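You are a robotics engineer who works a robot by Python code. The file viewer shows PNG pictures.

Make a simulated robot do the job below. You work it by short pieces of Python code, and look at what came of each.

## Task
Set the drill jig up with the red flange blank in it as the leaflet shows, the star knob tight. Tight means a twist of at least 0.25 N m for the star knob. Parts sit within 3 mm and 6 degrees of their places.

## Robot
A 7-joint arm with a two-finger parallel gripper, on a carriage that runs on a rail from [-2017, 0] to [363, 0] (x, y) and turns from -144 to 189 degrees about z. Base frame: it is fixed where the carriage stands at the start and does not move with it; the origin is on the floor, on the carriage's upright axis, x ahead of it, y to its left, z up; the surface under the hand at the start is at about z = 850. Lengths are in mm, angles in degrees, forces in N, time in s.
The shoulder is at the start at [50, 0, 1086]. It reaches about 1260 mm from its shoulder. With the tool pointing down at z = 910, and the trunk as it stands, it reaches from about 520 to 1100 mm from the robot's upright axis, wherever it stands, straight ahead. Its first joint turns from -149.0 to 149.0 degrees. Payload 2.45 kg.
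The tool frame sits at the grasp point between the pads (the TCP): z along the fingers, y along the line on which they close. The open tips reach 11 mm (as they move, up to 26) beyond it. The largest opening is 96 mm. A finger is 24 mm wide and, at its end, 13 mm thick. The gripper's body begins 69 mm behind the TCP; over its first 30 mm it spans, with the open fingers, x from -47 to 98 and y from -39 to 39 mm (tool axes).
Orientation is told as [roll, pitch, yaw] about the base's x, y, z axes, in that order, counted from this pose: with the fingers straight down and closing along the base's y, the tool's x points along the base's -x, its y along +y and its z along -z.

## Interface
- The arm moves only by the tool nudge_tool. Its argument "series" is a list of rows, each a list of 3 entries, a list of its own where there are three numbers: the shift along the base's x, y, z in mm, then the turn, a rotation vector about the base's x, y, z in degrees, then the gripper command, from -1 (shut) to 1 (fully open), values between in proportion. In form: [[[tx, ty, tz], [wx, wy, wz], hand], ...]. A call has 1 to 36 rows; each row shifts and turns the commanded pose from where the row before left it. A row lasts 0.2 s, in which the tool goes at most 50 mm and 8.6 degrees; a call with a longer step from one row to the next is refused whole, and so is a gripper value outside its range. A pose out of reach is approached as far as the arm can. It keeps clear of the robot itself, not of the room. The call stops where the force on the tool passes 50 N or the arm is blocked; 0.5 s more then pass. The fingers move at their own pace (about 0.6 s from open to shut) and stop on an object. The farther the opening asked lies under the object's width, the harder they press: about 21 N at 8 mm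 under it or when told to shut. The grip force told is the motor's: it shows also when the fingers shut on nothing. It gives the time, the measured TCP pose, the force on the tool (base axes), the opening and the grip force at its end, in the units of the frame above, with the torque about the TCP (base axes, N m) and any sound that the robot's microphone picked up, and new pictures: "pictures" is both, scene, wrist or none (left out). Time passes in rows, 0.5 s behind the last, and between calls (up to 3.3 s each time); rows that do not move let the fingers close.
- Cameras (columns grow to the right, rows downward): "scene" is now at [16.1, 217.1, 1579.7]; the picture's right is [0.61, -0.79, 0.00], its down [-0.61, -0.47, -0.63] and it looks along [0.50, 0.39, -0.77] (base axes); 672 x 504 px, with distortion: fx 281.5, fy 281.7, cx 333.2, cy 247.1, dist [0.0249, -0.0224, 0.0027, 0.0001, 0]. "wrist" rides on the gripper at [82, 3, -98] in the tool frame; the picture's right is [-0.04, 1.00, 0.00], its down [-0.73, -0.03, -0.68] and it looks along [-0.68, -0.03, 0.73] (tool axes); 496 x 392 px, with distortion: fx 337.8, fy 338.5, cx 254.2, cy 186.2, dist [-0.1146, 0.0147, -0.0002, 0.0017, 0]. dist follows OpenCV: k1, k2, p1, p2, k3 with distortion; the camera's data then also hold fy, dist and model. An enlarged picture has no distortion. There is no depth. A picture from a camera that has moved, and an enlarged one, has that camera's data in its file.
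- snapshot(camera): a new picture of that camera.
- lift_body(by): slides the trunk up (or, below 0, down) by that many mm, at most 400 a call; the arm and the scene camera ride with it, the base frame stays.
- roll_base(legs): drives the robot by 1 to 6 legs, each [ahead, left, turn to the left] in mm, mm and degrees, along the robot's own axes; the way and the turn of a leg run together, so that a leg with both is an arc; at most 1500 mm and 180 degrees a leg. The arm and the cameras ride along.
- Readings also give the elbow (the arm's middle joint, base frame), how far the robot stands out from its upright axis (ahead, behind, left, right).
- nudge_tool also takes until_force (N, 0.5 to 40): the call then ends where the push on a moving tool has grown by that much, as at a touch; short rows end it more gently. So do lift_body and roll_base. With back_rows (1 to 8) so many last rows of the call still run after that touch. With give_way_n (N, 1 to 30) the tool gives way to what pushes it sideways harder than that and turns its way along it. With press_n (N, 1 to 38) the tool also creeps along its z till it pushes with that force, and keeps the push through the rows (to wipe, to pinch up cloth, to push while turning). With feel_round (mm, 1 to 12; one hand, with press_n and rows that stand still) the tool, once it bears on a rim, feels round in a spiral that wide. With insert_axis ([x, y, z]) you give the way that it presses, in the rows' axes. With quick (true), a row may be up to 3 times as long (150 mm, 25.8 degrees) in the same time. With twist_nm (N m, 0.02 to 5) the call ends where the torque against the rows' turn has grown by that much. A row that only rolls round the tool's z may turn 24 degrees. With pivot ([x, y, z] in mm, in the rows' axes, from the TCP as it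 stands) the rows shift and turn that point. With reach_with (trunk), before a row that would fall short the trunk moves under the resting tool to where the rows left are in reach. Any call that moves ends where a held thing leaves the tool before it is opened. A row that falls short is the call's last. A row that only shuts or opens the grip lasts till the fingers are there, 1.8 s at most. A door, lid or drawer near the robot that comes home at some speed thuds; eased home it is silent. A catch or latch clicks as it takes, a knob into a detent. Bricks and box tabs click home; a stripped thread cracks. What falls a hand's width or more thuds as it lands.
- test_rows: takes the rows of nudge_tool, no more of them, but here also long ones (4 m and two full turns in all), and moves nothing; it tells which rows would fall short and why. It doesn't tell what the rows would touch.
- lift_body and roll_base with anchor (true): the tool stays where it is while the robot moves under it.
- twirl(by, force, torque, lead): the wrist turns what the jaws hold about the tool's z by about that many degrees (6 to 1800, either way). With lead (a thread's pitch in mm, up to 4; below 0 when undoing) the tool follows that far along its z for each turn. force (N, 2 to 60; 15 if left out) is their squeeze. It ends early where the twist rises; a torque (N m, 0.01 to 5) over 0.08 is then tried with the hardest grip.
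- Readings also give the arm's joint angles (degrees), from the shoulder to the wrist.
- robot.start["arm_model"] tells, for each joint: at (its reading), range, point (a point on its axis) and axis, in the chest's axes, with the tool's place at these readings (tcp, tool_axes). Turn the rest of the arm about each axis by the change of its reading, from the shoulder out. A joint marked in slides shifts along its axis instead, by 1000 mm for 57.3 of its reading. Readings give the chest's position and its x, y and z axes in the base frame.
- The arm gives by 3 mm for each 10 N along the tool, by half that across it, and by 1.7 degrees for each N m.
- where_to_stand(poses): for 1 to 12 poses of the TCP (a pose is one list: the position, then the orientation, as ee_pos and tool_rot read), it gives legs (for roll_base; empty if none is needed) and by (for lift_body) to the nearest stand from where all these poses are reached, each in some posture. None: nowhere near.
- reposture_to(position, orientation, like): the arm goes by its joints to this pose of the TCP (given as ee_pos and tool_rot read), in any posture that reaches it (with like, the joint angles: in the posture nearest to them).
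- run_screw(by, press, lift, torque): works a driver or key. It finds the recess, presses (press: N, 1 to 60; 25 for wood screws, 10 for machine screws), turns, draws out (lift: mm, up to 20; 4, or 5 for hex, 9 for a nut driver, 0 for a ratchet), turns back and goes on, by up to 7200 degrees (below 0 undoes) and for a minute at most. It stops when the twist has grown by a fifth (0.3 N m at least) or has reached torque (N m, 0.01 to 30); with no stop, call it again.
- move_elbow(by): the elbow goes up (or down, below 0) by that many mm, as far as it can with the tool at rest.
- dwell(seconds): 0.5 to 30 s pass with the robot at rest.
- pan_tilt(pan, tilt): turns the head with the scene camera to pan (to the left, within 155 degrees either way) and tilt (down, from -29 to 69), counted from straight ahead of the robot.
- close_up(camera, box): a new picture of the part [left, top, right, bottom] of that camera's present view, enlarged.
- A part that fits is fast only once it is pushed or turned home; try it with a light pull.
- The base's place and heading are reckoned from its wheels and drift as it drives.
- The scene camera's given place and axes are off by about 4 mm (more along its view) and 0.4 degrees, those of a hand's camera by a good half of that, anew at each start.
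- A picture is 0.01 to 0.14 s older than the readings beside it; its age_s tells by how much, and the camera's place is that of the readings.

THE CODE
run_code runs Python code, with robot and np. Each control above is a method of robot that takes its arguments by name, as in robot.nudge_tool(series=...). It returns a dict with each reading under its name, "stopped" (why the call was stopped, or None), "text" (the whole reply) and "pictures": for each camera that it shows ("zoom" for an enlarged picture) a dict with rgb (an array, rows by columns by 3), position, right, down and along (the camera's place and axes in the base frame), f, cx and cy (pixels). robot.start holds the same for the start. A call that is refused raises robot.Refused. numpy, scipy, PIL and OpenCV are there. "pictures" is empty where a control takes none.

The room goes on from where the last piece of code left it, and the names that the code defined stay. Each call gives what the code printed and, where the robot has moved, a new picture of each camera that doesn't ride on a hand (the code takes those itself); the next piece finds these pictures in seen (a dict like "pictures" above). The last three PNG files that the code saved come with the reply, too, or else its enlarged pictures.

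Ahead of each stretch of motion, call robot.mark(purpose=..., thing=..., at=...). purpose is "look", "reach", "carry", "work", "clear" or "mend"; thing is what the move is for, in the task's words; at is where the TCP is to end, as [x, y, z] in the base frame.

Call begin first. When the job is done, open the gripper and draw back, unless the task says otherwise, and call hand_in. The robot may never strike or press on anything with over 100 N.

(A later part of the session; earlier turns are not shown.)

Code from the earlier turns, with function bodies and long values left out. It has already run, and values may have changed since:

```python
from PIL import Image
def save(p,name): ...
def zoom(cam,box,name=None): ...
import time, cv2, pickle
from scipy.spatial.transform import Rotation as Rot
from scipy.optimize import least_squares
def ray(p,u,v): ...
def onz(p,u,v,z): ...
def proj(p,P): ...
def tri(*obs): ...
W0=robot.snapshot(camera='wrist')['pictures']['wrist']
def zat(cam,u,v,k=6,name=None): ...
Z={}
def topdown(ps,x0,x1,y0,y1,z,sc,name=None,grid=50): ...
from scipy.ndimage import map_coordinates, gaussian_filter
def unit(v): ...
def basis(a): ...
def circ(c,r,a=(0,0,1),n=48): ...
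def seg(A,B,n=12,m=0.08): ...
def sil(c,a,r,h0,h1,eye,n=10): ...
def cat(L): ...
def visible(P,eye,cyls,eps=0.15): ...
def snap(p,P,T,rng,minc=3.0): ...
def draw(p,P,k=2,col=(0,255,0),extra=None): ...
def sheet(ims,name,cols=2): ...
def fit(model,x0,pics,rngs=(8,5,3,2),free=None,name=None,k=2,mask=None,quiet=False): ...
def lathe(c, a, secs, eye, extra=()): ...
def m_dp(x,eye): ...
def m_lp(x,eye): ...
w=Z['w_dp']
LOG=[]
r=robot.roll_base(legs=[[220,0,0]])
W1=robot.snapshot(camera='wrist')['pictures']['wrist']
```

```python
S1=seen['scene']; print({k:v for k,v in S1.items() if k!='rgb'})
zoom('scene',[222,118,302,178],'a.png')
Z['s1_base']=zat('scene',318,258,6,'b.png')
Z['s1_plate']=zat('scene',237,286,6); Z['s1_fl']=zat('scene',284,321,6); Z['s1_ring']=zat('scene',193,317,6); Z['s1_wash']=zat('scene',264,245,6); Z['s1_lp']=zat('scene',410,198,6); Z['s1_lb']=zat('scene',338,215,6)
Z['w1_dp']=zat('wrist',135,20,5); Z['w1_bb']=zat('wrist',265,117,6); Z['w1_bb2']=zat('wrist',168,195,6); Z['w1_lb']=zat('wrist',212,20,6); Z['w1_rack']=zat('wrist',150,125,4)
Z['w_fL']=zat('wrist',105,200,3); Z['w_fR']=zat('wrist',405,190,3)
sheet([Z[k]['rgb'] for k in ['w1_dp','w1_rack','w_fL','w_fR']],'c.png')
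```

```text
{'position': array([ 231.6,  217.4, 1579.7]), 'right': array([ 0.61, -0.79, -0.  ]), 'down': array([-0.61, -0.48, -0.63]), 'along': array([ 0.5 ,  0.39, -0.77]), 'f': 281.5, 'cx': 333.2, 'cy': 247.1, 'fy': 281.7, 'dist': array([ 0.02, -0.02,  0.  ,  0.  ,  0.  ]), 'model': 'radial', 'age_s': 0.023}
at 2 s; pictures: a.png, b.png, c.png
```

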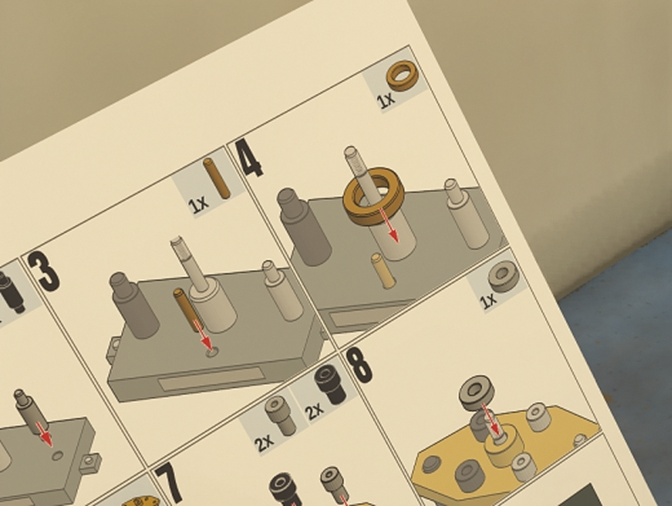

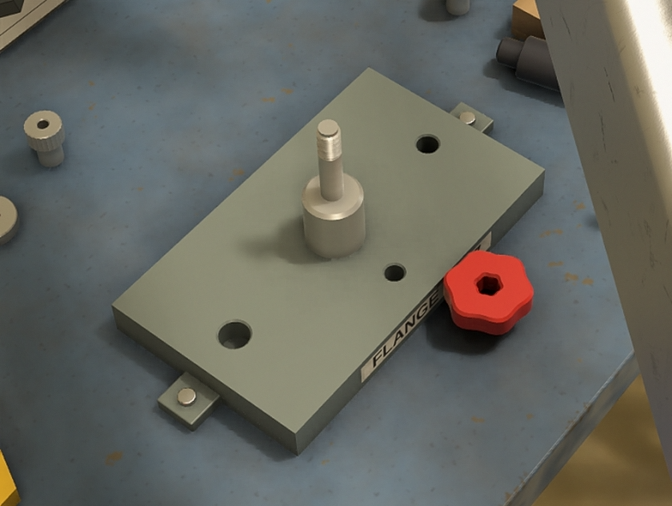

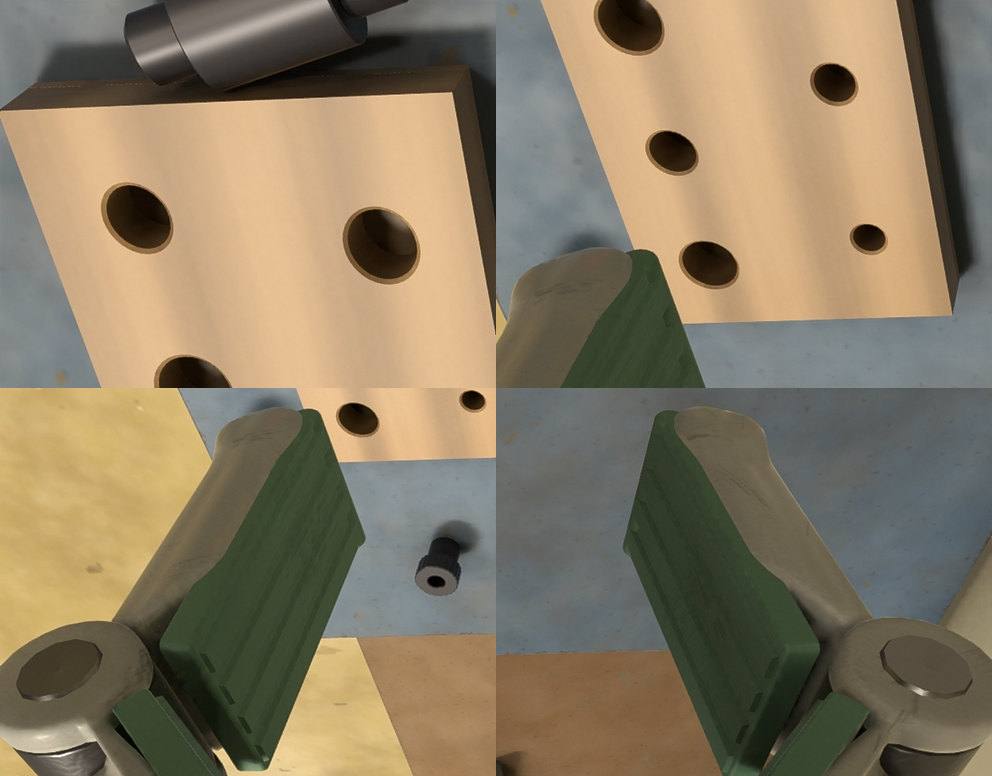

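```python
ZT=850.
def Rz(d): return Rot.from_euler('z',d,degrees=True).as_matrix()
UP=np.array([0,0,1.])
def m_base(x,eye):
    cx,cy,zt,yaw,L,W,dh,dp,r1,r2,r3,Rb,hb,rs,hs=x; c=np.array([cx,cy,zt]); R=Rz(yaw)
    P,T,cyl=lathe(c,UP,[(Rb,0,hb,0,2),(rs,hb,hs,0,1.0)],eye)
    co=[c+R@[sx*L/2,sy*W/2,0] for sx,sy in [(-1,-1),(1,-1),(1,1),(-1,1)]]
    Ls=[(P,T)]+[seg(co[i],co[(i+1)%4],30,0.02) for i in range(4)]+[circ(c+R@[-dh,0,0],r1),circ(c+R@[dh,0,0],r2),circ(c+R@[0,-dp,0],r3)]
    return (*cat(Ls),cyl)
s=Z['s1_base']
for n,a in [('h-',(235,334)),('h+',(428,144)),('hp',(395,272)),('c',(112,304)),('c',(297,433)),('c',(545,169)),('c',(367,68))]: print(n,onz(s,*a,870))
print(onz(s,298,455,850))
print(tri((s,328,127),(Z['w_stud'],200,317)))
xb=fit(m_base,[635,590,870,0,210,124,80,40,9,7,6,16,36,6,84],[s],name='a.png')
xbw=fit(m_base,[635,585,870,0,*xb[4:]],[Z['w_base'],Z['w_stud'],Z['w_hole']],rngs=(14,10,6,3,2),name='b.png')
```

```text
h- [554.48 591.46 870.  ]
h+ [714.75 592.14 870.  ]
hp [634.69 551.75 870.  ]
c [529.59 653.78 870.  ]
c [529.76 528.91 870.  ]
c [739.77 530.51 870.  ]
c [738.8  655.27 870.  ]
[528.94 529.12 850.  ]
(array([631.09, 587.46, 964.04]), [1.31, 1.31])
fit [1647.22 1535.03 -914.77    0.1   741.1   438.19  281.02  142.28   29.04   21.5    18.17   56.24  118.67   20.19  301.45] n 542 med 0.4
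fit [600.9  616.36 952.01   0.   741.1  438.19 281.02 142.28  29.04  21.5   18.17  40.72 112.14  13.73 315.55] n 44 med 0.15
at 2 s; pictures: a.png, b.png
```

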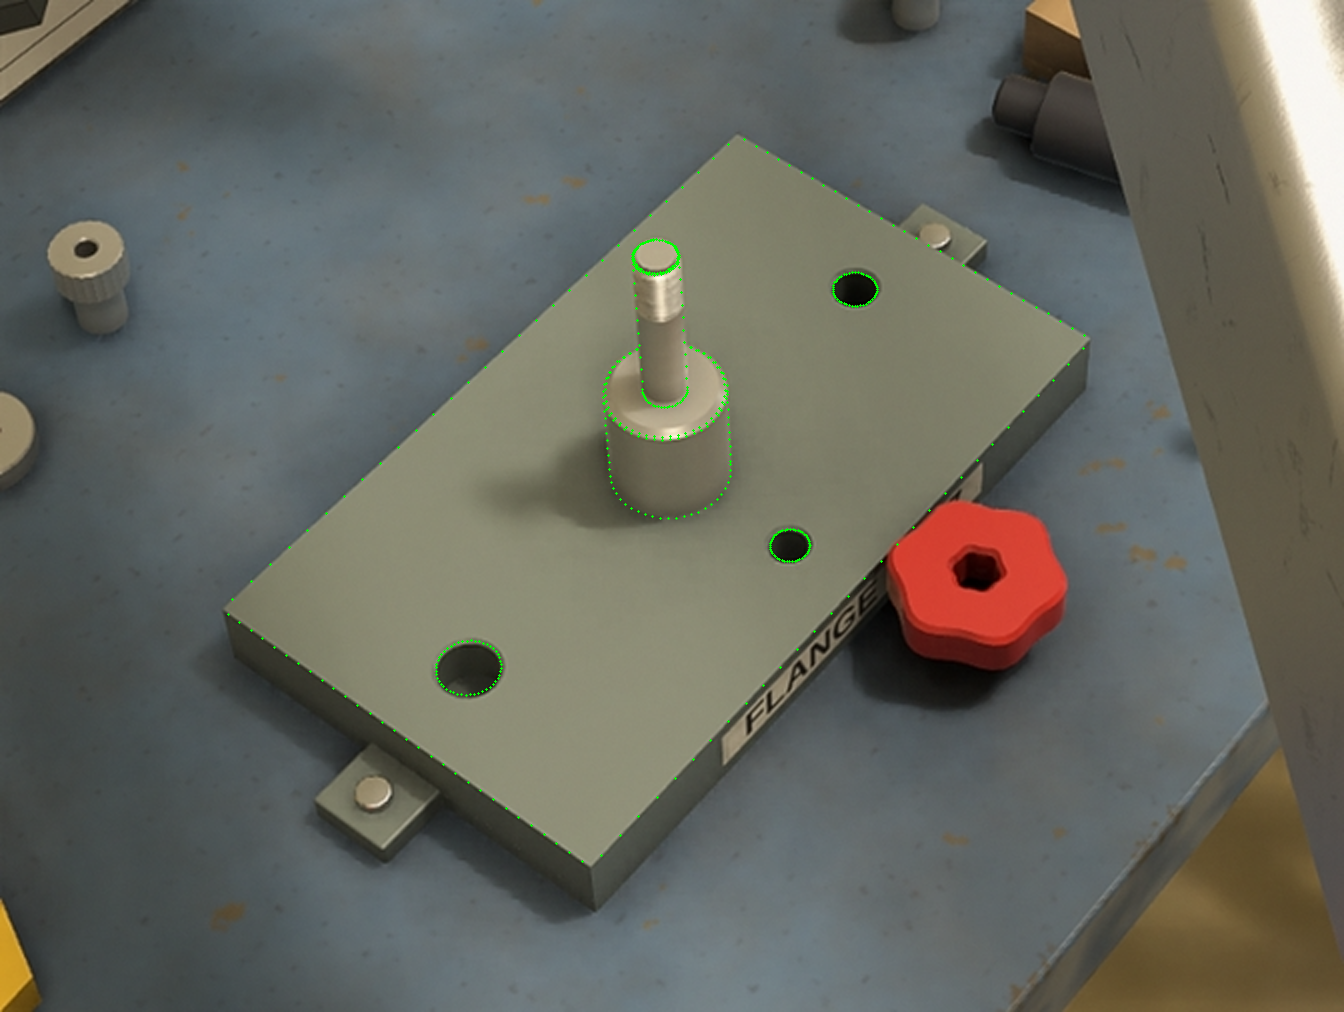

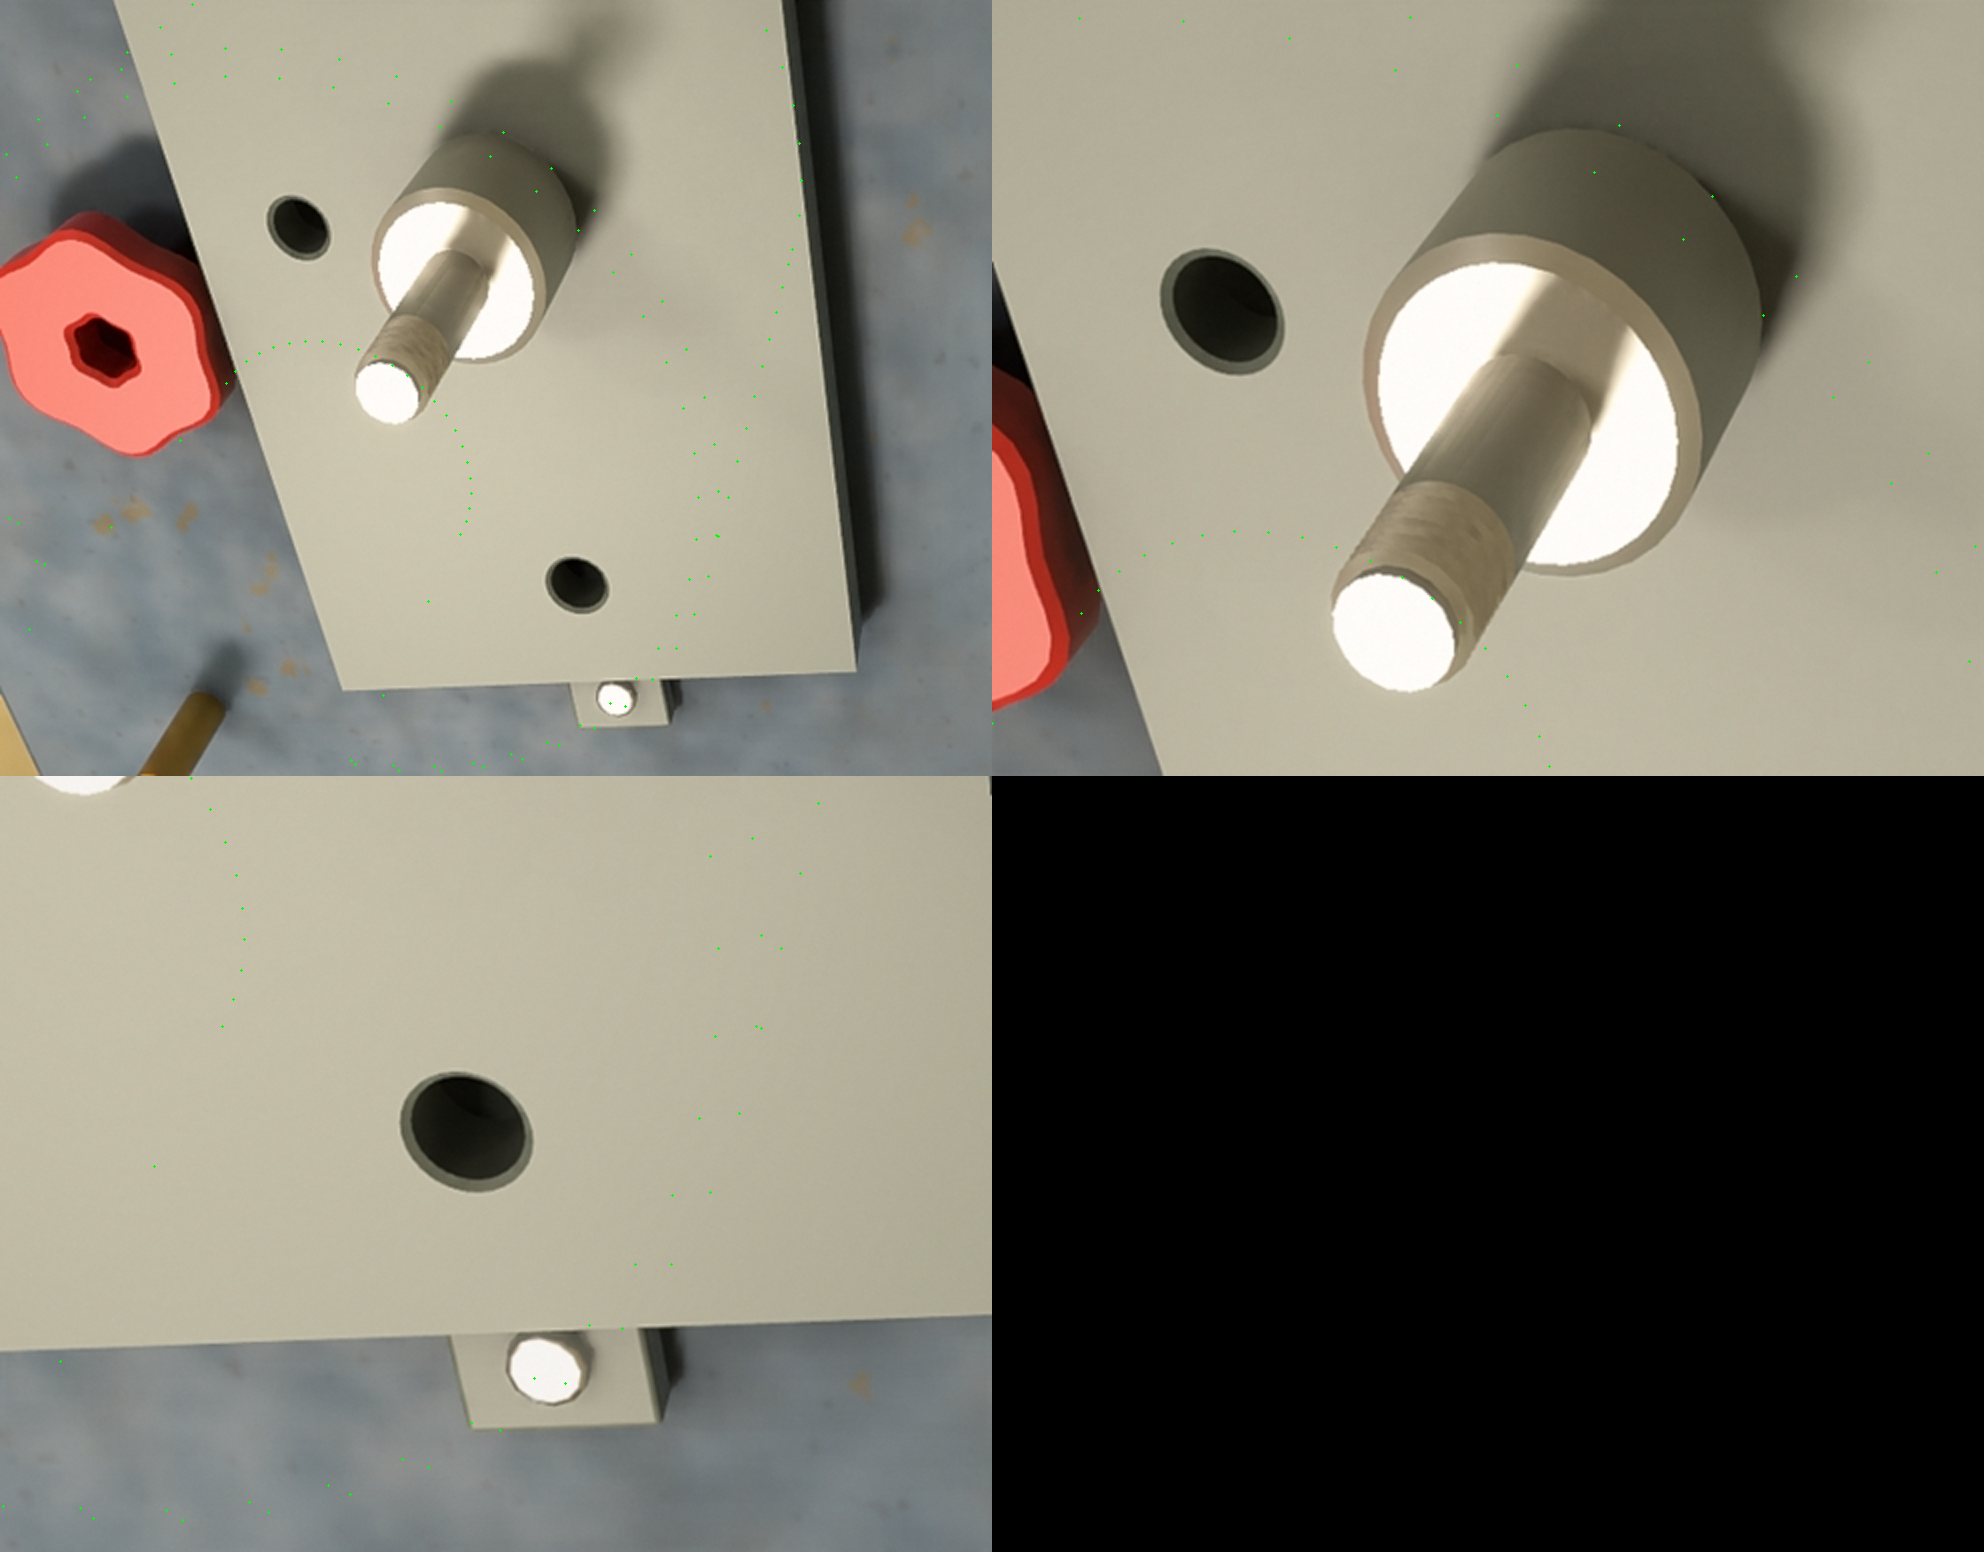

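```python
nz=lambda n,*fx:[i for i in range(n) if i not in (2,)+fx]
xb=fit(m_base,[634.6,592,870,0,210,124,80,40,8.3,6.3,5.3,16,34,6,85],[Z['s1_base']],free=nz(15),rngs=(4,2))
xbw=fit(m_base,[635,585,870,0,210,124,80,40,8.3,6.3,5.3,16,34,6,85],[Z['w_base'],Z['w_stud'],Z['w_hole']],rngs=(8,5,3,2),free=nz(15))
def m_bush(x,eye):
    cx,cy,cz,r,l,R,H,ri=x
    return lathe([cx,cy,cz],UP,[(r,0,l,1,0),(R,l,H,0,0)],eye,[(ri,H)])
def m_pin(x,eye):
    cx,cy,cz,r,H=x
    return lathe([cx,cy,cz],UP,[(r,0,H,1,1)],eye)
def m_ring(x,eye):
    cx,cy,cz,R,H,ri=x
    return lathe([cx,cy,cz],UP,[(R,0.7,H-0.7,0,0)],eye,[(ri,H-0.7)])
ims=[]
def ov(m,x,p,k=1,crop=None):
    P,T,cy=m(x,p['position']); v=visible(P,p['position'],cy) if cy else np.ones(len(P),bool); im=draw(p,P[v][::2],k)
    if crop:
        c=(proj(p,P).mean(0)*k).astype(int); l=max(0,c[0]-crop); t=max(0,c[1]-crop); im=im[t:t+2*crop,l:l+2*crop]
    return im
for key,uv,x0 in [('w_lb',(249,209),[7,15,11,30,3.5]),('w_bb',(247,224),[9,15,13,30,5]),('w_lp',(383,286),[9,15,13,30,5]),('s1_base',(43,124),[7,15,11,30,3.5])]:
    p=Z[key]; c=onz(p,*uv,880); x=fit(m_bush,[c[0],c[1],850,*x0],[p],free=nz(8)); ims.append(ov(m_bush,x,p,2,150))
p=Z['w_pin']; c=onz(p,228,258,890); x=fit(m_pin,[c[0],c[1],850,5,40],[p],free=nz(5),rngs=(12,8,5,3,2)); ims.append(ov(m_pin,x,p,2,150))
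p=Z['s_plate']; c=onz(p,177,372,858); x=fit(m_ring,[c[0],c[1],850,27,9,17],[p],free=nz(6)); p=Z['s1_ring']; xring=fit(m_ring,x,[p],free=nz(6)); ims.append(ov(m_ring,xring,p,2,150))
p=Z['s_base']; c=onz(p,113,152,858); x=fit(m_ring,[c[0],c[1],850,16,8,7],[p],free=nz(6)); p=Z['s1_wash']; xwash=fit(m_ring,x,[p],free=nz(6)); ims.append(ov(m_ring,xwash,p,2,150))
sheet(ims,'a.png',4)
sheet([Z['s1_plate']['rgb'],Z['s1_fl']['rgb']],'b.png')
```

```text
fit [634.34 592.29 870.     0.11 210.83 124.67  79.98  40.49   8.36   6.12   5.17  16.03  35.44   5.83  86.61] n 529 med 0.25
fit [634.77 584.82 870.     0.08 212.14 125.41  80.32  40.1    8.3    6.22   5.22  16.05  36.44   5.99  87.89] n 826 med 0.19
fit [826.85 648.59 850.     7.07  18.45  10.36  29.23   3.17] n 195 med 0.28
fit [966.25 700.43 850.     8.82  13.42  12.36  29.55   4.75] n 179 med 0.16
fit [1104.58  542.65  850.      8.82   18.57   12.37   29.53    4.58] n 209 med 0.18
fit [589.46 764.57 850.     7.    18.02  10.34  28.83   3.02] n 198 med 0.09
fit [755.49 477.27 850.     4.91  39.96] n 161 med 0.33
fit [267.31 734.05 850.    26.89   9.29  16.31] n 144 med 0.12
fit [267.7  738.5  850.    27.25   1.42  16.46] n 169 med 0.07
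fit [539.87 762.08 850.    16.11   1.43   6.43] n 169 med 0.14
fit [537.38 760.98 850.    16.09   1.44   6.45] n 169 med 0.15
at 2 s; pictures: a.png, b.png
```

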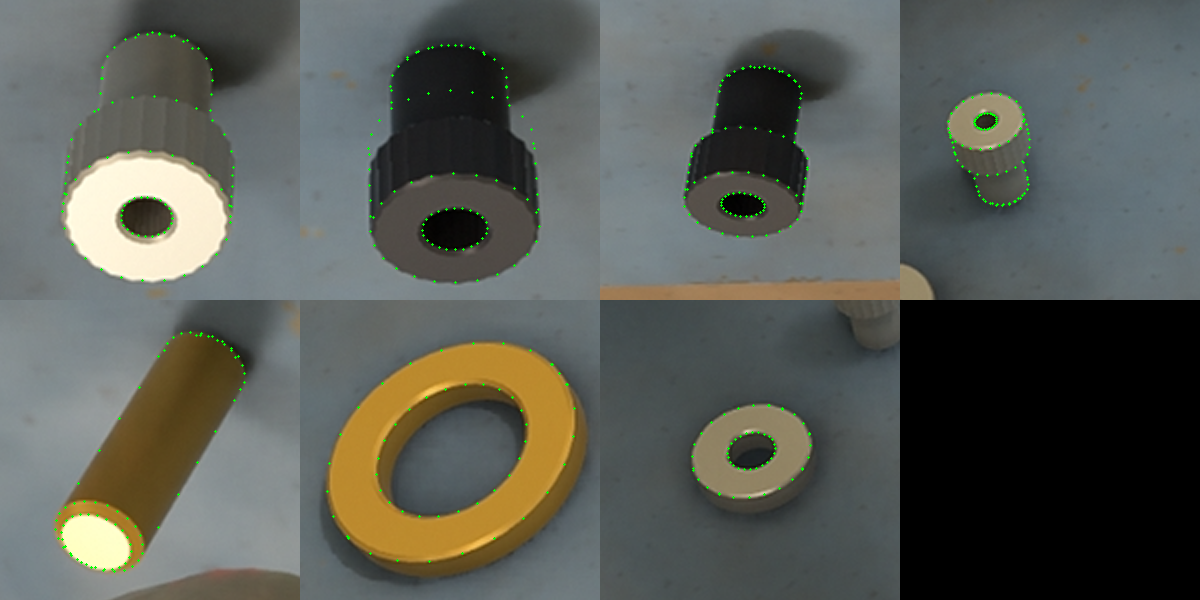

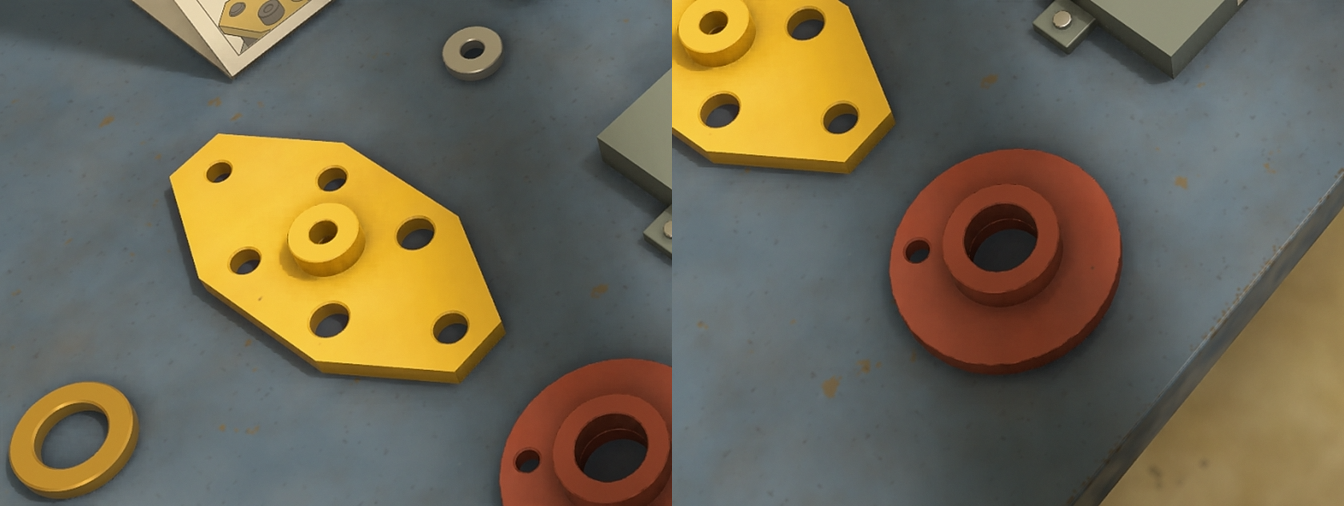

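```python
p=Z['s1_plate']
for n,a in [('end small',(219,171)),('end big',(450,327)),('s1',(332,179)),('s2',(245,261)),('b1',(416,232)),('b2',(329,319)),('v',(218,134)),('v',(170,177)),('v',(199,279)),('v',(319,361)),('v',(456,371)),('v',(503,321)),('v',(459,216)),('v',(344,143))]: print(n,onz(p,*a,862))
for z in (874,878,880,882): print(z,onz(p,323,231,z))
def m_fl(x,eye):
    cx,cy,cz,az,R,H,Rh,Hh,ri,d,rp=x; c=np.array([cx,cy,cz])
    P,T,cyl=lathe(c,UP,[(R,0.7,H-0.7,0,0),(Rh,H,Hh-0.7,0,0)],eye,[(ri,Hh-0.7)])
    return (*cat([(P,T),circ(c+Rz(az)@[d,0,H-0.7],rp)]),cyl)
p=Z['s1_fl']; c=onz(p,328,237,878); h=onz(p,245,251,862); print(c,h)
xfl=fit(m_fl,[c[0],c[1],850,np.degrees(np.arctan2(*(h-c)[1::-1])),52,12,26,28,16.5,40,5.5],[p],free=nz(11),rngs=(4,3,2))
def m_pl(x,eye):
    cx,cy,cz,az,H,Rh,Hh,ri,dh,r1,r2,bx,by,rb,rs=x; c=np.array([cx,cy,cz]); R=Rz(az)
    P,T,cyl=lathe(c,UP,[(Rh,H,Hh-0.5,0,0)],eye,[(ri,Hh-0.7)])
    L=[(P,T)]+[circ(c+R@[u,v,H-0.7],r) for u,v,r in [(-dh,0,r1),(dh,0,r2),(-bx,by,rb),(-bx,-by,rb),(bx,by,rs),(bx,-by,rs)]]
    return (*cat(L),cyl)
p=Z['s1_plate']; a=onz(p,219,171,862); b=onz(p,450,327,862); c=(a+b)/2
xpl=fit(m_pl,[c[0],c[1],850,np.degrees(np.arctan2(*(a-b)[1::-1])),12,18,30,6.5,80,8.5,6.5,29,29,9.3,7.3],[p],free=nz(15,4),rngs=(4,3,2))
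xlp1=fit(m_lp,[1020,466,850,11,38,6,15,6,15],[Z['s1_lp']],free=[0,1],rngs=(14,8,5,3,2))
for key,c0 in [('w1_bb',[966,701]),('w1_bb2',[1104,544])]: fit(m_bush,[*c0,850,8.85,18.5,12.4,29.5,4.6],[Z[key]],free=[0,1],rngs=(18,10,5,3,2))
fit(m_dp,[812.5,569.5,863,104,13,38,8,15,8,15],[Z['w1_dp']],free=[0,1,3],rngs=(14,8,5,3,2))
sheet([ov(m_fl,xfl,Z['s1_fl'],2,280),ov(m_pl,xpl,Z['s1_plate'],2,280),ov(m_lp,xlp1,Z['s1_lp'],2,160)],'a.png',3)
```

```text
end small [399.56 795.56 862.  ]
end big [410.62 635.78 862.  ]
s1 [431.63 746.33 862.  ]
s2 [373.93 742.18 862.  ]
b1 [436.47 688.78 862.  ]
b2 [378.13 684.58 862.  ]
v [413.78 814.82 862.  ]
v [381.99 812.2  862.  ]
v [353.8  751.61 862.  ]
v [360.67 670.82 862.  ]
v [396.53 616.23 862.  ]
v [428.32 618.24 862.  ]
v [455.95 678.95 862.  ]
v [450.03 758.91 862.  ]
874 [405.64 717.1  874.  ]
878 [404.65 714.27 878.  ]
880 [404.16 712.86 880.  ]
882 [403.66 711.44 882.  ]
[409.23 525.67 878.  ] [385.42 557.52 862.  ]
fit [409.46 525.73 850.   127.21  51.67  12.71  25.78  28.37  16.27  39.8    5.51] n 288 med 0.2
fit [404.83 715.77 850.    94.06  12.    16.77  26.18   6.76  80.21   8.2    6.21  29.08  29.     9.2    7.19] n 440 med 0.11
fit [1020.04  462.54  850.     11.     38.      6.     15.      6.     15.  ] n 272 med 0.47
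fit [967.06 699.18 850.     8.85  18.5   12.4   29.5    4.6 ] n 162 med 0.41
fit [1106.19  540.85  850.      8.85   18.5    12.4    29.5     4.6 ] n 193 med 0.36
fit [813.26 566.18 863.   103.98  13.    38.     8.    15.     8.    15.  ] n 124 med 0.65
at 2 s; pictures: a.png
```

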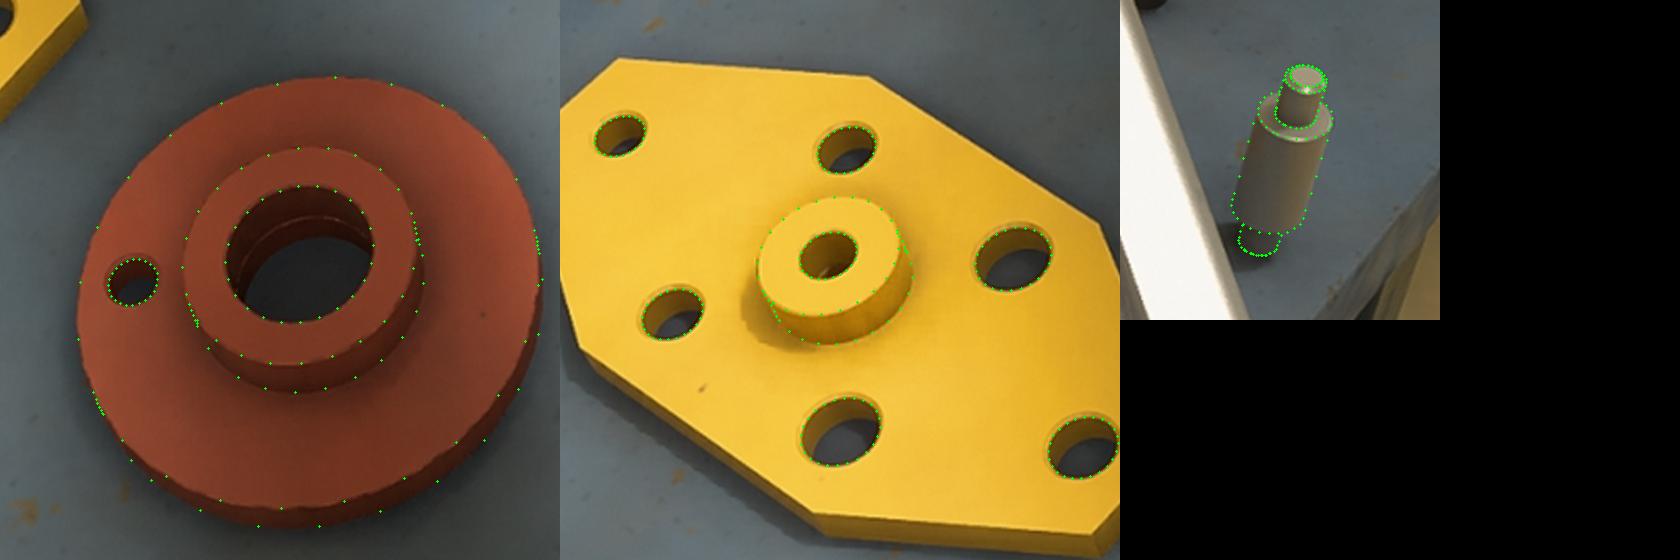

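```python
from scipy.spatial.transform import Slerp
R0=np.diag([-1.,1,-1])
def E(roll=0,pitch=0,yaw=0): return Rot.from_euler('xyz',[roll,pitch,yaw],degrees=True)
def hnd(w): return float(np.clip(w/48-1,-1,1))
C={'p':np.array([814.0,690.5,1158.0]),'R':E(0,0,0.2),'h':1.0}
def plan(pts,R=None,w=None,v=42,om=7.8,rot=(0,1),hs=(0,1),rad=35,nmin=2):
    P=[C['p']]+[np.array(q,float) for q in pts]; path=[P[0]]
    for i in range(1,len(P)-1):
        a,b,c=P[i-1],P[i],P[i+1]; d1=min(rad,np.linalg.norm(b-a)*.5); d2=min(rad,np.linalg.norm(c-b)*.5)
        s=b+unit(a-b)*d1; e=b+unit(c-b)*d2
        path+=[(1-t)**2*s+2*t*(1-t)*b+t*t*e for t in np.linspace(0,1,12)]
    path=np.array(path+[P[-1]]); S=np.r_[0,np.cumsum(np.linalg.norm(np.diff(path,axis=0),axis=1))]
    R=C['R'] if R is None else R; h=C['h'] if w is None else hnd(w)
    rv=(R*C['R'].inv()).as_rotvec(degrees=True)
    for n in range(nmin,37):
        ramp=min(3.0,n/2); k=np.arange(n)+.5; sp=np.minimum(1,np.minimum(k+.3,n-k+.1)/ramp); f=np.r_[0,np.cumsum(sp)]/sp.sum()
        Q=np.stack([np.interp(f*S[-1],S,path[:,j]) for j in range(3)],1)
        t=np.linspace(0,1,n+1)
        fr=f if rot==(0,1) else np.clip((t-rot[0])/(rot[1]-rot[0]),0,1)
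        if np.linalg.norm(np.diff(Q,axis=0),axis=1).max()<=v and np.diff(fr).max()*np.linalg.norm(rv)<=om: break
    else: raise Exception('too long')
    fh=np.clip((t-hs[0])/(hs[1]-hs[0]),0,1)
    rows=[[(Q[i+1]-Q[i]).round(3).tolist(),(rv*(fr[i+1]-fr[i])).round(4).tolist(),round(float(C['h']+(h-C['h'])*fh[i+1]),4)] for i in range(n)]
    return rows,P[-1],R,h
def show(r):
    print('t',r['t'],'stop',r['stopped'],'ee',r['ee_pos'],r['tool_rot'],'F',r['contact_force'],'M',r['moment'],'open',r['opening'],r['finger_force'],'q',r['joint angles'],'chest',r['chest position'][2])
    std=('t:','ee_pos','tool_rot','contact_force','moment','opening','finger_force','joint angles','elbow','trunk travel','robot x','stands out','chest','head pan')
    for l in r['text'].split('\n'):
        if not l.startswith(std): print('  >',l)
def run(rows,**kw):
    r=robot.nudge_tool(series=rows,**kw); LOG.append(r); show(r); return r
def go(pts,R=None,w=None,kw={},**a):
    rows,p,R,h=plan(pts,R,w,**a); r=run(rows,**kw)
    C.update(p=p,R=R,h=h); print('  rows',len(rows),'cmd',p,R.as_euler('xyz',degrees=True)); return r
CAMS=[]
def wsnap():
    p=robot.snapshot(camera='wrist')['pictures']['wrist']; r=LOG[-1]
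    Rt=C['R'].as_matrix()@R0; M=np.array([p['right'],p['down'],p['along']]).T
    CAMS.append((p['position'],M,C['p'].copy(),C['R'],r['ee_pos'],r['tool_rot']))
    print('  cam',p['position'],'in cmd tool',Rt.T@(p['position']-C['p']),'in ee',(E(*r['tool_rot']).as_matrix()@R0).T@(p['position']-np.array(r['ee_pos'])))
    return p
def zon(cam,full,P,k):
    u,v=proj(full,P)[0]; return zat(cam,u,v,k)
robot.mark(purpose='reach',thing='light pillar',at=[1022,454,899])
r=go([[1016,458,1040],[1020,454,965]],E(0,0,0),w=56,rad=120,hs=(0,0.6))
W=wsnap(); Z['lp_h']=zon('wrist',W,[1022,454,888],3.5)
sheet([W['rgb'],Z['lp_h']['rgb']],'a.png')
```

```text
t 5.1 stop None ee [1018.3, 453.8, 964.7] [0.2, 0.2, 0.3] F [0.6, 0.8, -1.4] M [0.02, 0.03, 0.01] open 56.5 0.1 q [-30.8, 96.2, 11.9, 12.4, 0.2, -96.3, 30.9] chest 1086.5
  > joints allow a turn about the tool's z of: [140.0, -200.0]
  rows 12 cmd [1020.  454.  965.] [0. 0. 0.]
  cam [ 936.   457.1 1063.6] in cmd tool [ 84.    3.1 -98.6] in ee [ 82.63   4.08 -98.6 ]
at 5 s; pictures: scene, a.png
```

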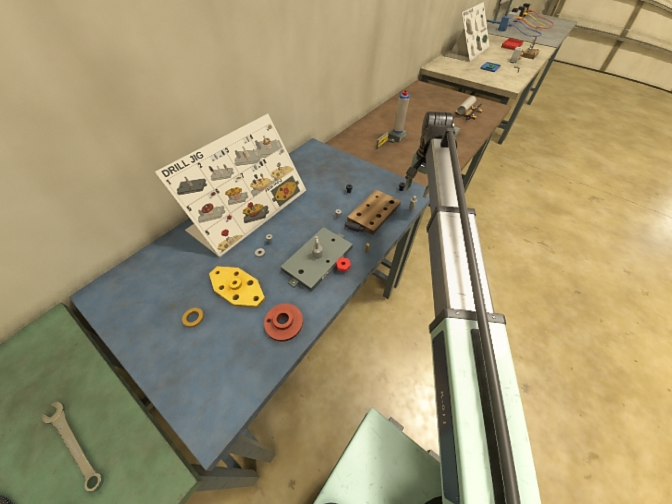

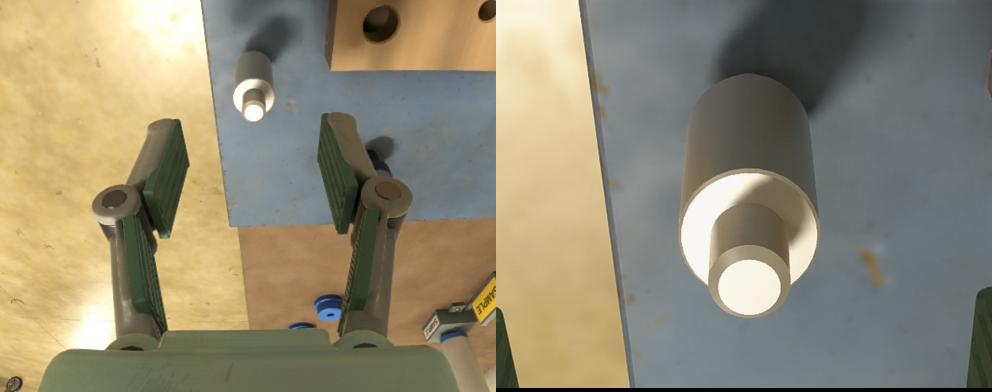

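```python
def m_pil(x,eye):
    cx,cy,cz,ax,ay,R,Lb,r1,l1,ch,cb=x
    return lathe([cx,cy,cz],[np.tan(np.radians(ax)),np.tan(np.radians(ay)),1],[(R,l1,l1+Lb,cb,cb),(r1,0,l1,ch,0),(r1,l1+Lb,2*l1+Lb,0,ch)],eye)
p=Z['lp_h']; c=onz(p,253,287,918); print(c)
x=fit(m_pil,[c[0],c[1],850,0,0,11,38,6,15,1.5,0.5],[p],free=[0,1,5,6,7,8,9],rngs=(8,5,3,2))
x2=fit(m_pil,[c[0],c[1],850,0,0,11,38,6,15,1.5,0.5],[p],free=[0,1,2],rngs=(8,5,3,2))
Z['lp_rack']=zat('wrist',365,40,4)
Z['s2_hand']=zat('scene',412,175,5); Z['s2_dp']=zat('scene',355,228,6)
Z['f56L']=zat('wrist',165,175,3); Z['f56R']=zat('wrist',345,170,3)
print('rack corner',tri((W,329.5,68.5),(Z['w_lp'],242,156)))
print('hole',tri((W,380,23),(Z['w1_rack'],213.5,264.5)))
sheet([ov(m_pil,x,p,1),Z['lp_rack']['rgb'],Z['f56L']['rgb'],Z['f56R']['rgb']],'a.png'); sheet([Z['s2_hand']['rgb'],Z['s2_dp']['rgb']],'b.png')
```

```text
[1020.99  454.6   918.  ]
fit [1020.72  454.62  850.      0.      0.     11.09   38.46    6.04   15.04    1.49    0.5 ] n 264 med 0.14
fit [1020.02  454.64  851.77    0.      0.     11.     38.      6.     15.      1.5     0.5 ] n 258 med 0.15
rack corner (array([1019.01,  500.05,  874.11]), [1.02, 1.02])
hole (array([992.72, 524.41, 875.94]), [1.08, 1.08])
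at 5 s; pictures: a.png, b.png
```

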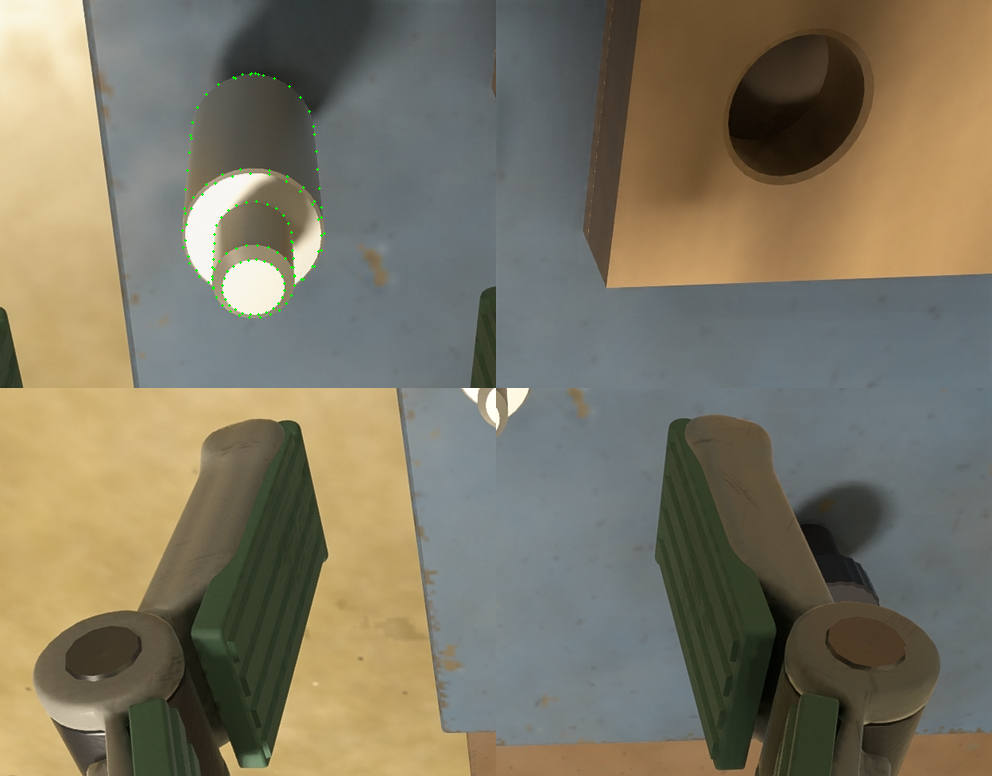

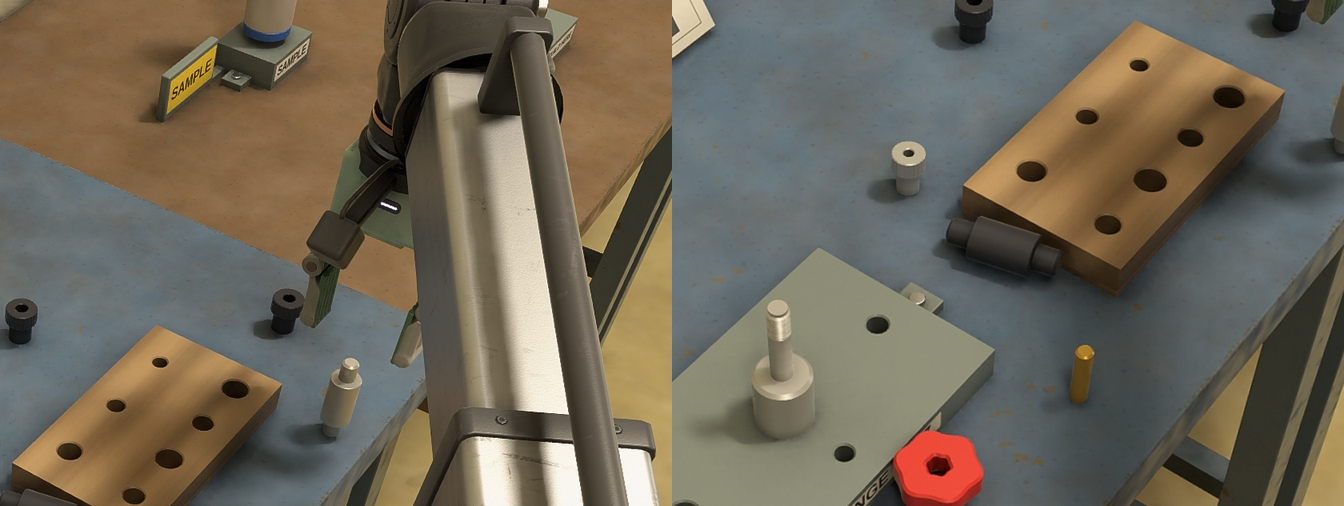

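```python
def cM(p): return np.array([p['right'],p['down'],p['along']]).T
for pos,M,cp,cR,ee,tr in CAMS: print((cR.as_matrix()@R0).T@M*100)
MT=R0.T@cM(W0); print(MT*100)
def dirT(p,u,v):
    d=MT@np.array([(u-p['cx'])/p['f'],(v-p['cy'])/p['f'],1]); return unit(d)
def pair(pL,a,pR,b,w):
    dL,dR=dirT(pL,*a),dirT(pR,*b)
    A=np.stack([-dL,dR],1); s=np.linalg.lstsq(A,[0,w,0],rcond=None)[0]
    return (dL*s[0]+dR*s[1])/2, A@s
for a,b in [((318,22),(161,23)),((365,150),(127,157)),((197,264),(287,265)),((270,377),(226,385))]: print(96,*pair(Z['w_fL'],a,Z['w_fR'],b,96.1))
for a,b in [((299,33),(174,32)),((328,168),(159,169)),((223,245),(249,242)),((271,374),(221,377))]: print(56,*pair(Z['f56L'],a,Z['f56R'],b,56.5))
```

```text
[[ -3.48 -73.59 -67.61]
 [ 99.93  -2.88  -2.01]
 [ -0.48 -67.64  73.65]]
[[ -4.03 -73.43 -67.77]
 [ 99.92  -3.03  -2.65]
 [ -0.11 -67.82  73.48]]
96 [-70.4   -4.22 105.46] [ 0.2  96.1   0.13]
96 [-94.32  -4.21 105.52] [ 0.3  96.1   0.27]
96 [-70.06  -3.98  61.65] [ 0.2  96.1   0.23]
96 [-91.57  -4.08  62.5 ] [ 0.25 96.1   0.37]
56 [-69.81  -4.17 116.69] [ 0.02 56.5   0.01]
56 [-93.58  -4.18 116.51] [ 0.21 56.5   0.17]
56 [-66.6   -3.86  70.98] [ 0.07 56.5   0.07]
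56 [-88.35  -3.69  71.71] [-0.03 56.5  -0.03]
at 5 s; pictures: none, as the robot has not moved
```

```python
OFF=np.array([-82.0,-4.2,98.0])
def tool(p):
    Rt=cM(p)@MT.T; U,_,V=np.linalg.svd(Rt); Rt=U@V
    return p['position']+Rt@OFF,Rt
def wsnap():
    p=robot.snapshot(camera='wrist')['pictures']['wrist']; r=LOG[-1]; t,Rt=tool(p)
    CAMS.append((p['position'],cM(p),C['p'].copy(),C['R'],r['ee_pos'],r['tool_rot']))
    print('  tcp by cam',t,Rot.from_matrix(Rt@R0).as_euler('xyz',degrees=True),'-cmd',t-C['p'],'-ee',t-np.array(r['ee_pos']))
    return p
t,_=tool(W); print(t, tool(W1)[0], tool(W0)[0])
C['p']=t.copy()
r=go([[1020.6,454.6,935],[1020.6,454.6,899]],w=40,v=25)
W=wsnap(); p=Z['lp_g']=zon('wrist',W,[1020.6,454.6,893],2.5)
x=fit(m_pil,[1020.6,454.6,850,0,0,11,38,6,15,1.5,0.5],[p],free=[0,1,2],rngs=(12,8,5,3,2))
xj=fit(m_pil,x,[p,Z['lp_h']],free=[0,1,2,5,6,7],rngs=(8,5,3,2))
sheet([W['rgb'],ov(m_pil,x,p)],'a.png')
```

```text
[1017.8   453.72  965.4 ] [ 813.25  690.49 1158.62] [ 599.8  688.7 1157.6]
t 6.5 stop None ee [1023.6, 457.1, 900.2] [0.1, 0.2, 0.3] F [0.2, 0.0, 0.4] M [0.03, 0.02, 0.01] open 40.1 0.2 q [-30.9, 91.9, 11.8, 12.4, 0.2, -92.0, 30.9] chest 1086.5
  > joints allow a turn about the tool's z of: [140.0, -200.0]
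  rows 4 cmd [1020.6  454.6  899. ] [0. 0. 0.]
  tcp by cam [1021.65  456.38  899.45] [0.14 0.1  0.23] -cmd [1.05 1.78 0.45] -ee [-1.95 -0.72 -0.75]
fit [1020.59  454.84  851.46    0.      0.     11.     38.      6.     15.      1.5     0.5 ] n 269 med 0.15
fit [1019.67  454.84  852.66    0.      0.     10.83   37.73    5.93   15.      1.5     0.5 ] n 530 med 0.54
at 6 s; pictures: scene, a.png
```

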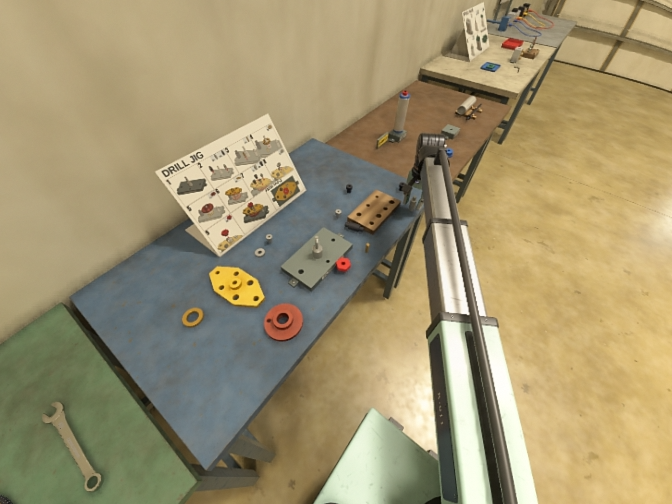

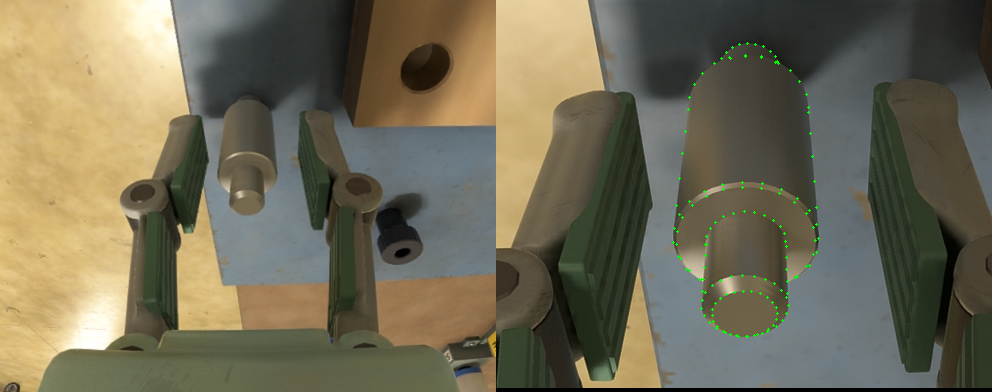

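```python
def rows_run(rows,**kw):
    r=run(rows,**kw)
    for d,w,h in rows:
        C['p']=C['p']+np.array(d); C['R']=Rot.from_rotvec(w,degrees=True)*C['R']; C['h']=h
    return r
O=[0,0,0]
r=rows_run([[[-0.8,-1.4,0],O,hnd(32)],[O,O,hnd(25)],[O,O,hnd(18)],[O,O,-1]])
W=wsnap(); p=Z['lp_c']=zon('wrist',W,[1020.6,454.6,893],2.5)
x=fit(m_pil,x,[p],free=[0,1,2],rngs=(8,5,3,2))
xt=fit(m_pil,x,[p],free=[0,1,2,3,4],rngs=(3,2))
t,Rt=tool(W); print('foot in tool',Rt.T@(x[:3]-t),Rt.T@(xt[:3]-t))
HELD=Rt.T@(x[:3]-t)
sheet([W['rgb'],ov(m_pil,x,p)],'a.png')
```

```text
t 7.6 stop None ee [1021.6, 454.7, 899.3] [0.2, 0.1, 0.3] F [1.1, 0.1, -0.3] M [-0.01, -0.02, 0.03] open 21.4 20.1 q [-30.8, 91.9, 11.8, 12.3, 0.2, -92.0, 30.8] chest 1086.4
  > mean force: [0.26, 0.18, 0.48]
  > joints allow a turn about the tool's z of: [140.0, -200.0]
  tcp by cam [1020.3   453.33  899.81] [0.1  0.13 0.25] -cmd [0.5  0.13 0.81] -ee [-1.3  -1.37  0.51]
fit [1019.38  453.29  852.04    0.      0.     11.     38.      6.     15.      1.5     0.5 ] n 270 med 0.2
fit [1019.39  453.22  851.96    0.07    0.06   11.     38.      6.     15.      1.5     0.5 ] n 271 med 0.17
foot in tool [ 0.81 -0.12 47.77] [ 0.81 -0.18 47.86]
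at 8 s; pictures: scene, a.png
```

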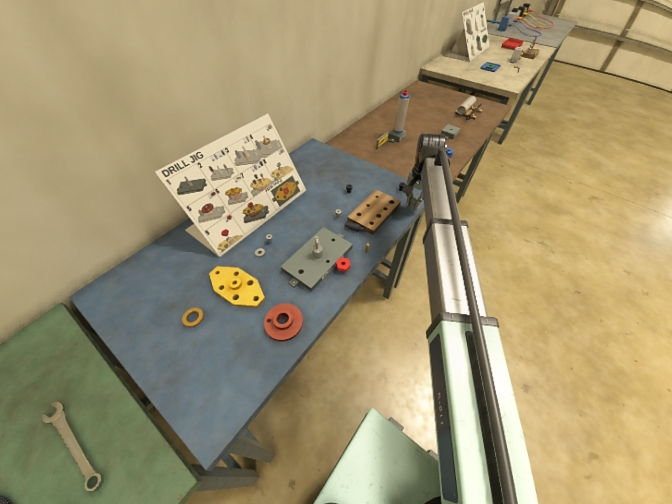

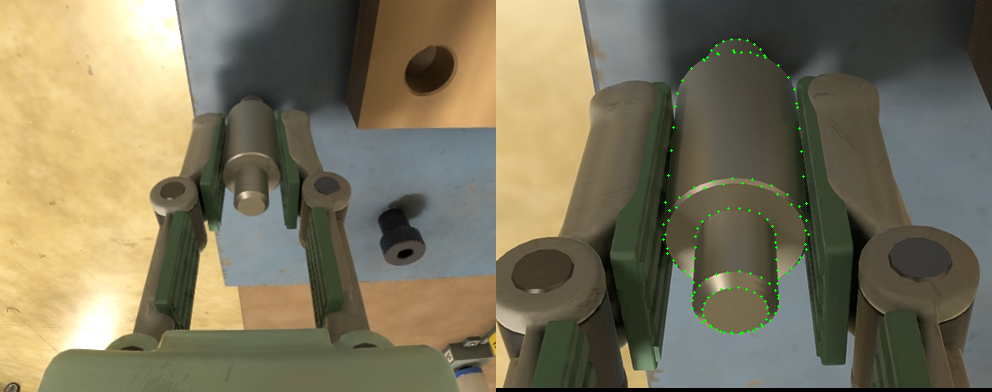

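```python
C['p']=np.array([1020.9,454.2,899.5])
robot.mark(purpose='carry',thing='light pillar',at=[715,584,904])
r=go([[1020.9,454.2,965],[760,565,965],[714.8,584.5,928]],E(0,0,90),rad=45,rot=(0.12,0.9))
W=wsnap(); t,Rt=tool(W)
def tiles(cam,full,pts,k): return [zon(cam,full,P,k) for P in pts]
T1=[zon('wrist',W,[715,584,885],3),zon('wrist',W,[635,584,900],2.5),zoom('wrist',[0,0,496,392])]
sheet([W['rgb']]+[p['rgb'] for p in T1],'a.png')
```

```text
t 11.2 stop None ee [714.1, 585.0, 928.5] [-0.1, 0.1, 89.8] F [-0.6, 0.0, -1.2] M [-0.02, 0.01, 0.0] open 21.4 20.9 q [-52.4, 94.6, 7.7, 8.2, -0.1, -94.6, -37.2] chest 1086.5
  > joints allow a turn about the tool's z of: [210.0, -130.0]
  rows 15 cmd [714.8 584.5 928. ] [ 0.  0. 90.]
  tcp by cam [714.5  584.5  928.04] [-0.13  0.05 89.87] -cmd [-0.3   0.    0.04] -ee [ 0.4  -0.5  -0.46]
at 11 s; pictures: scene, a.png
```

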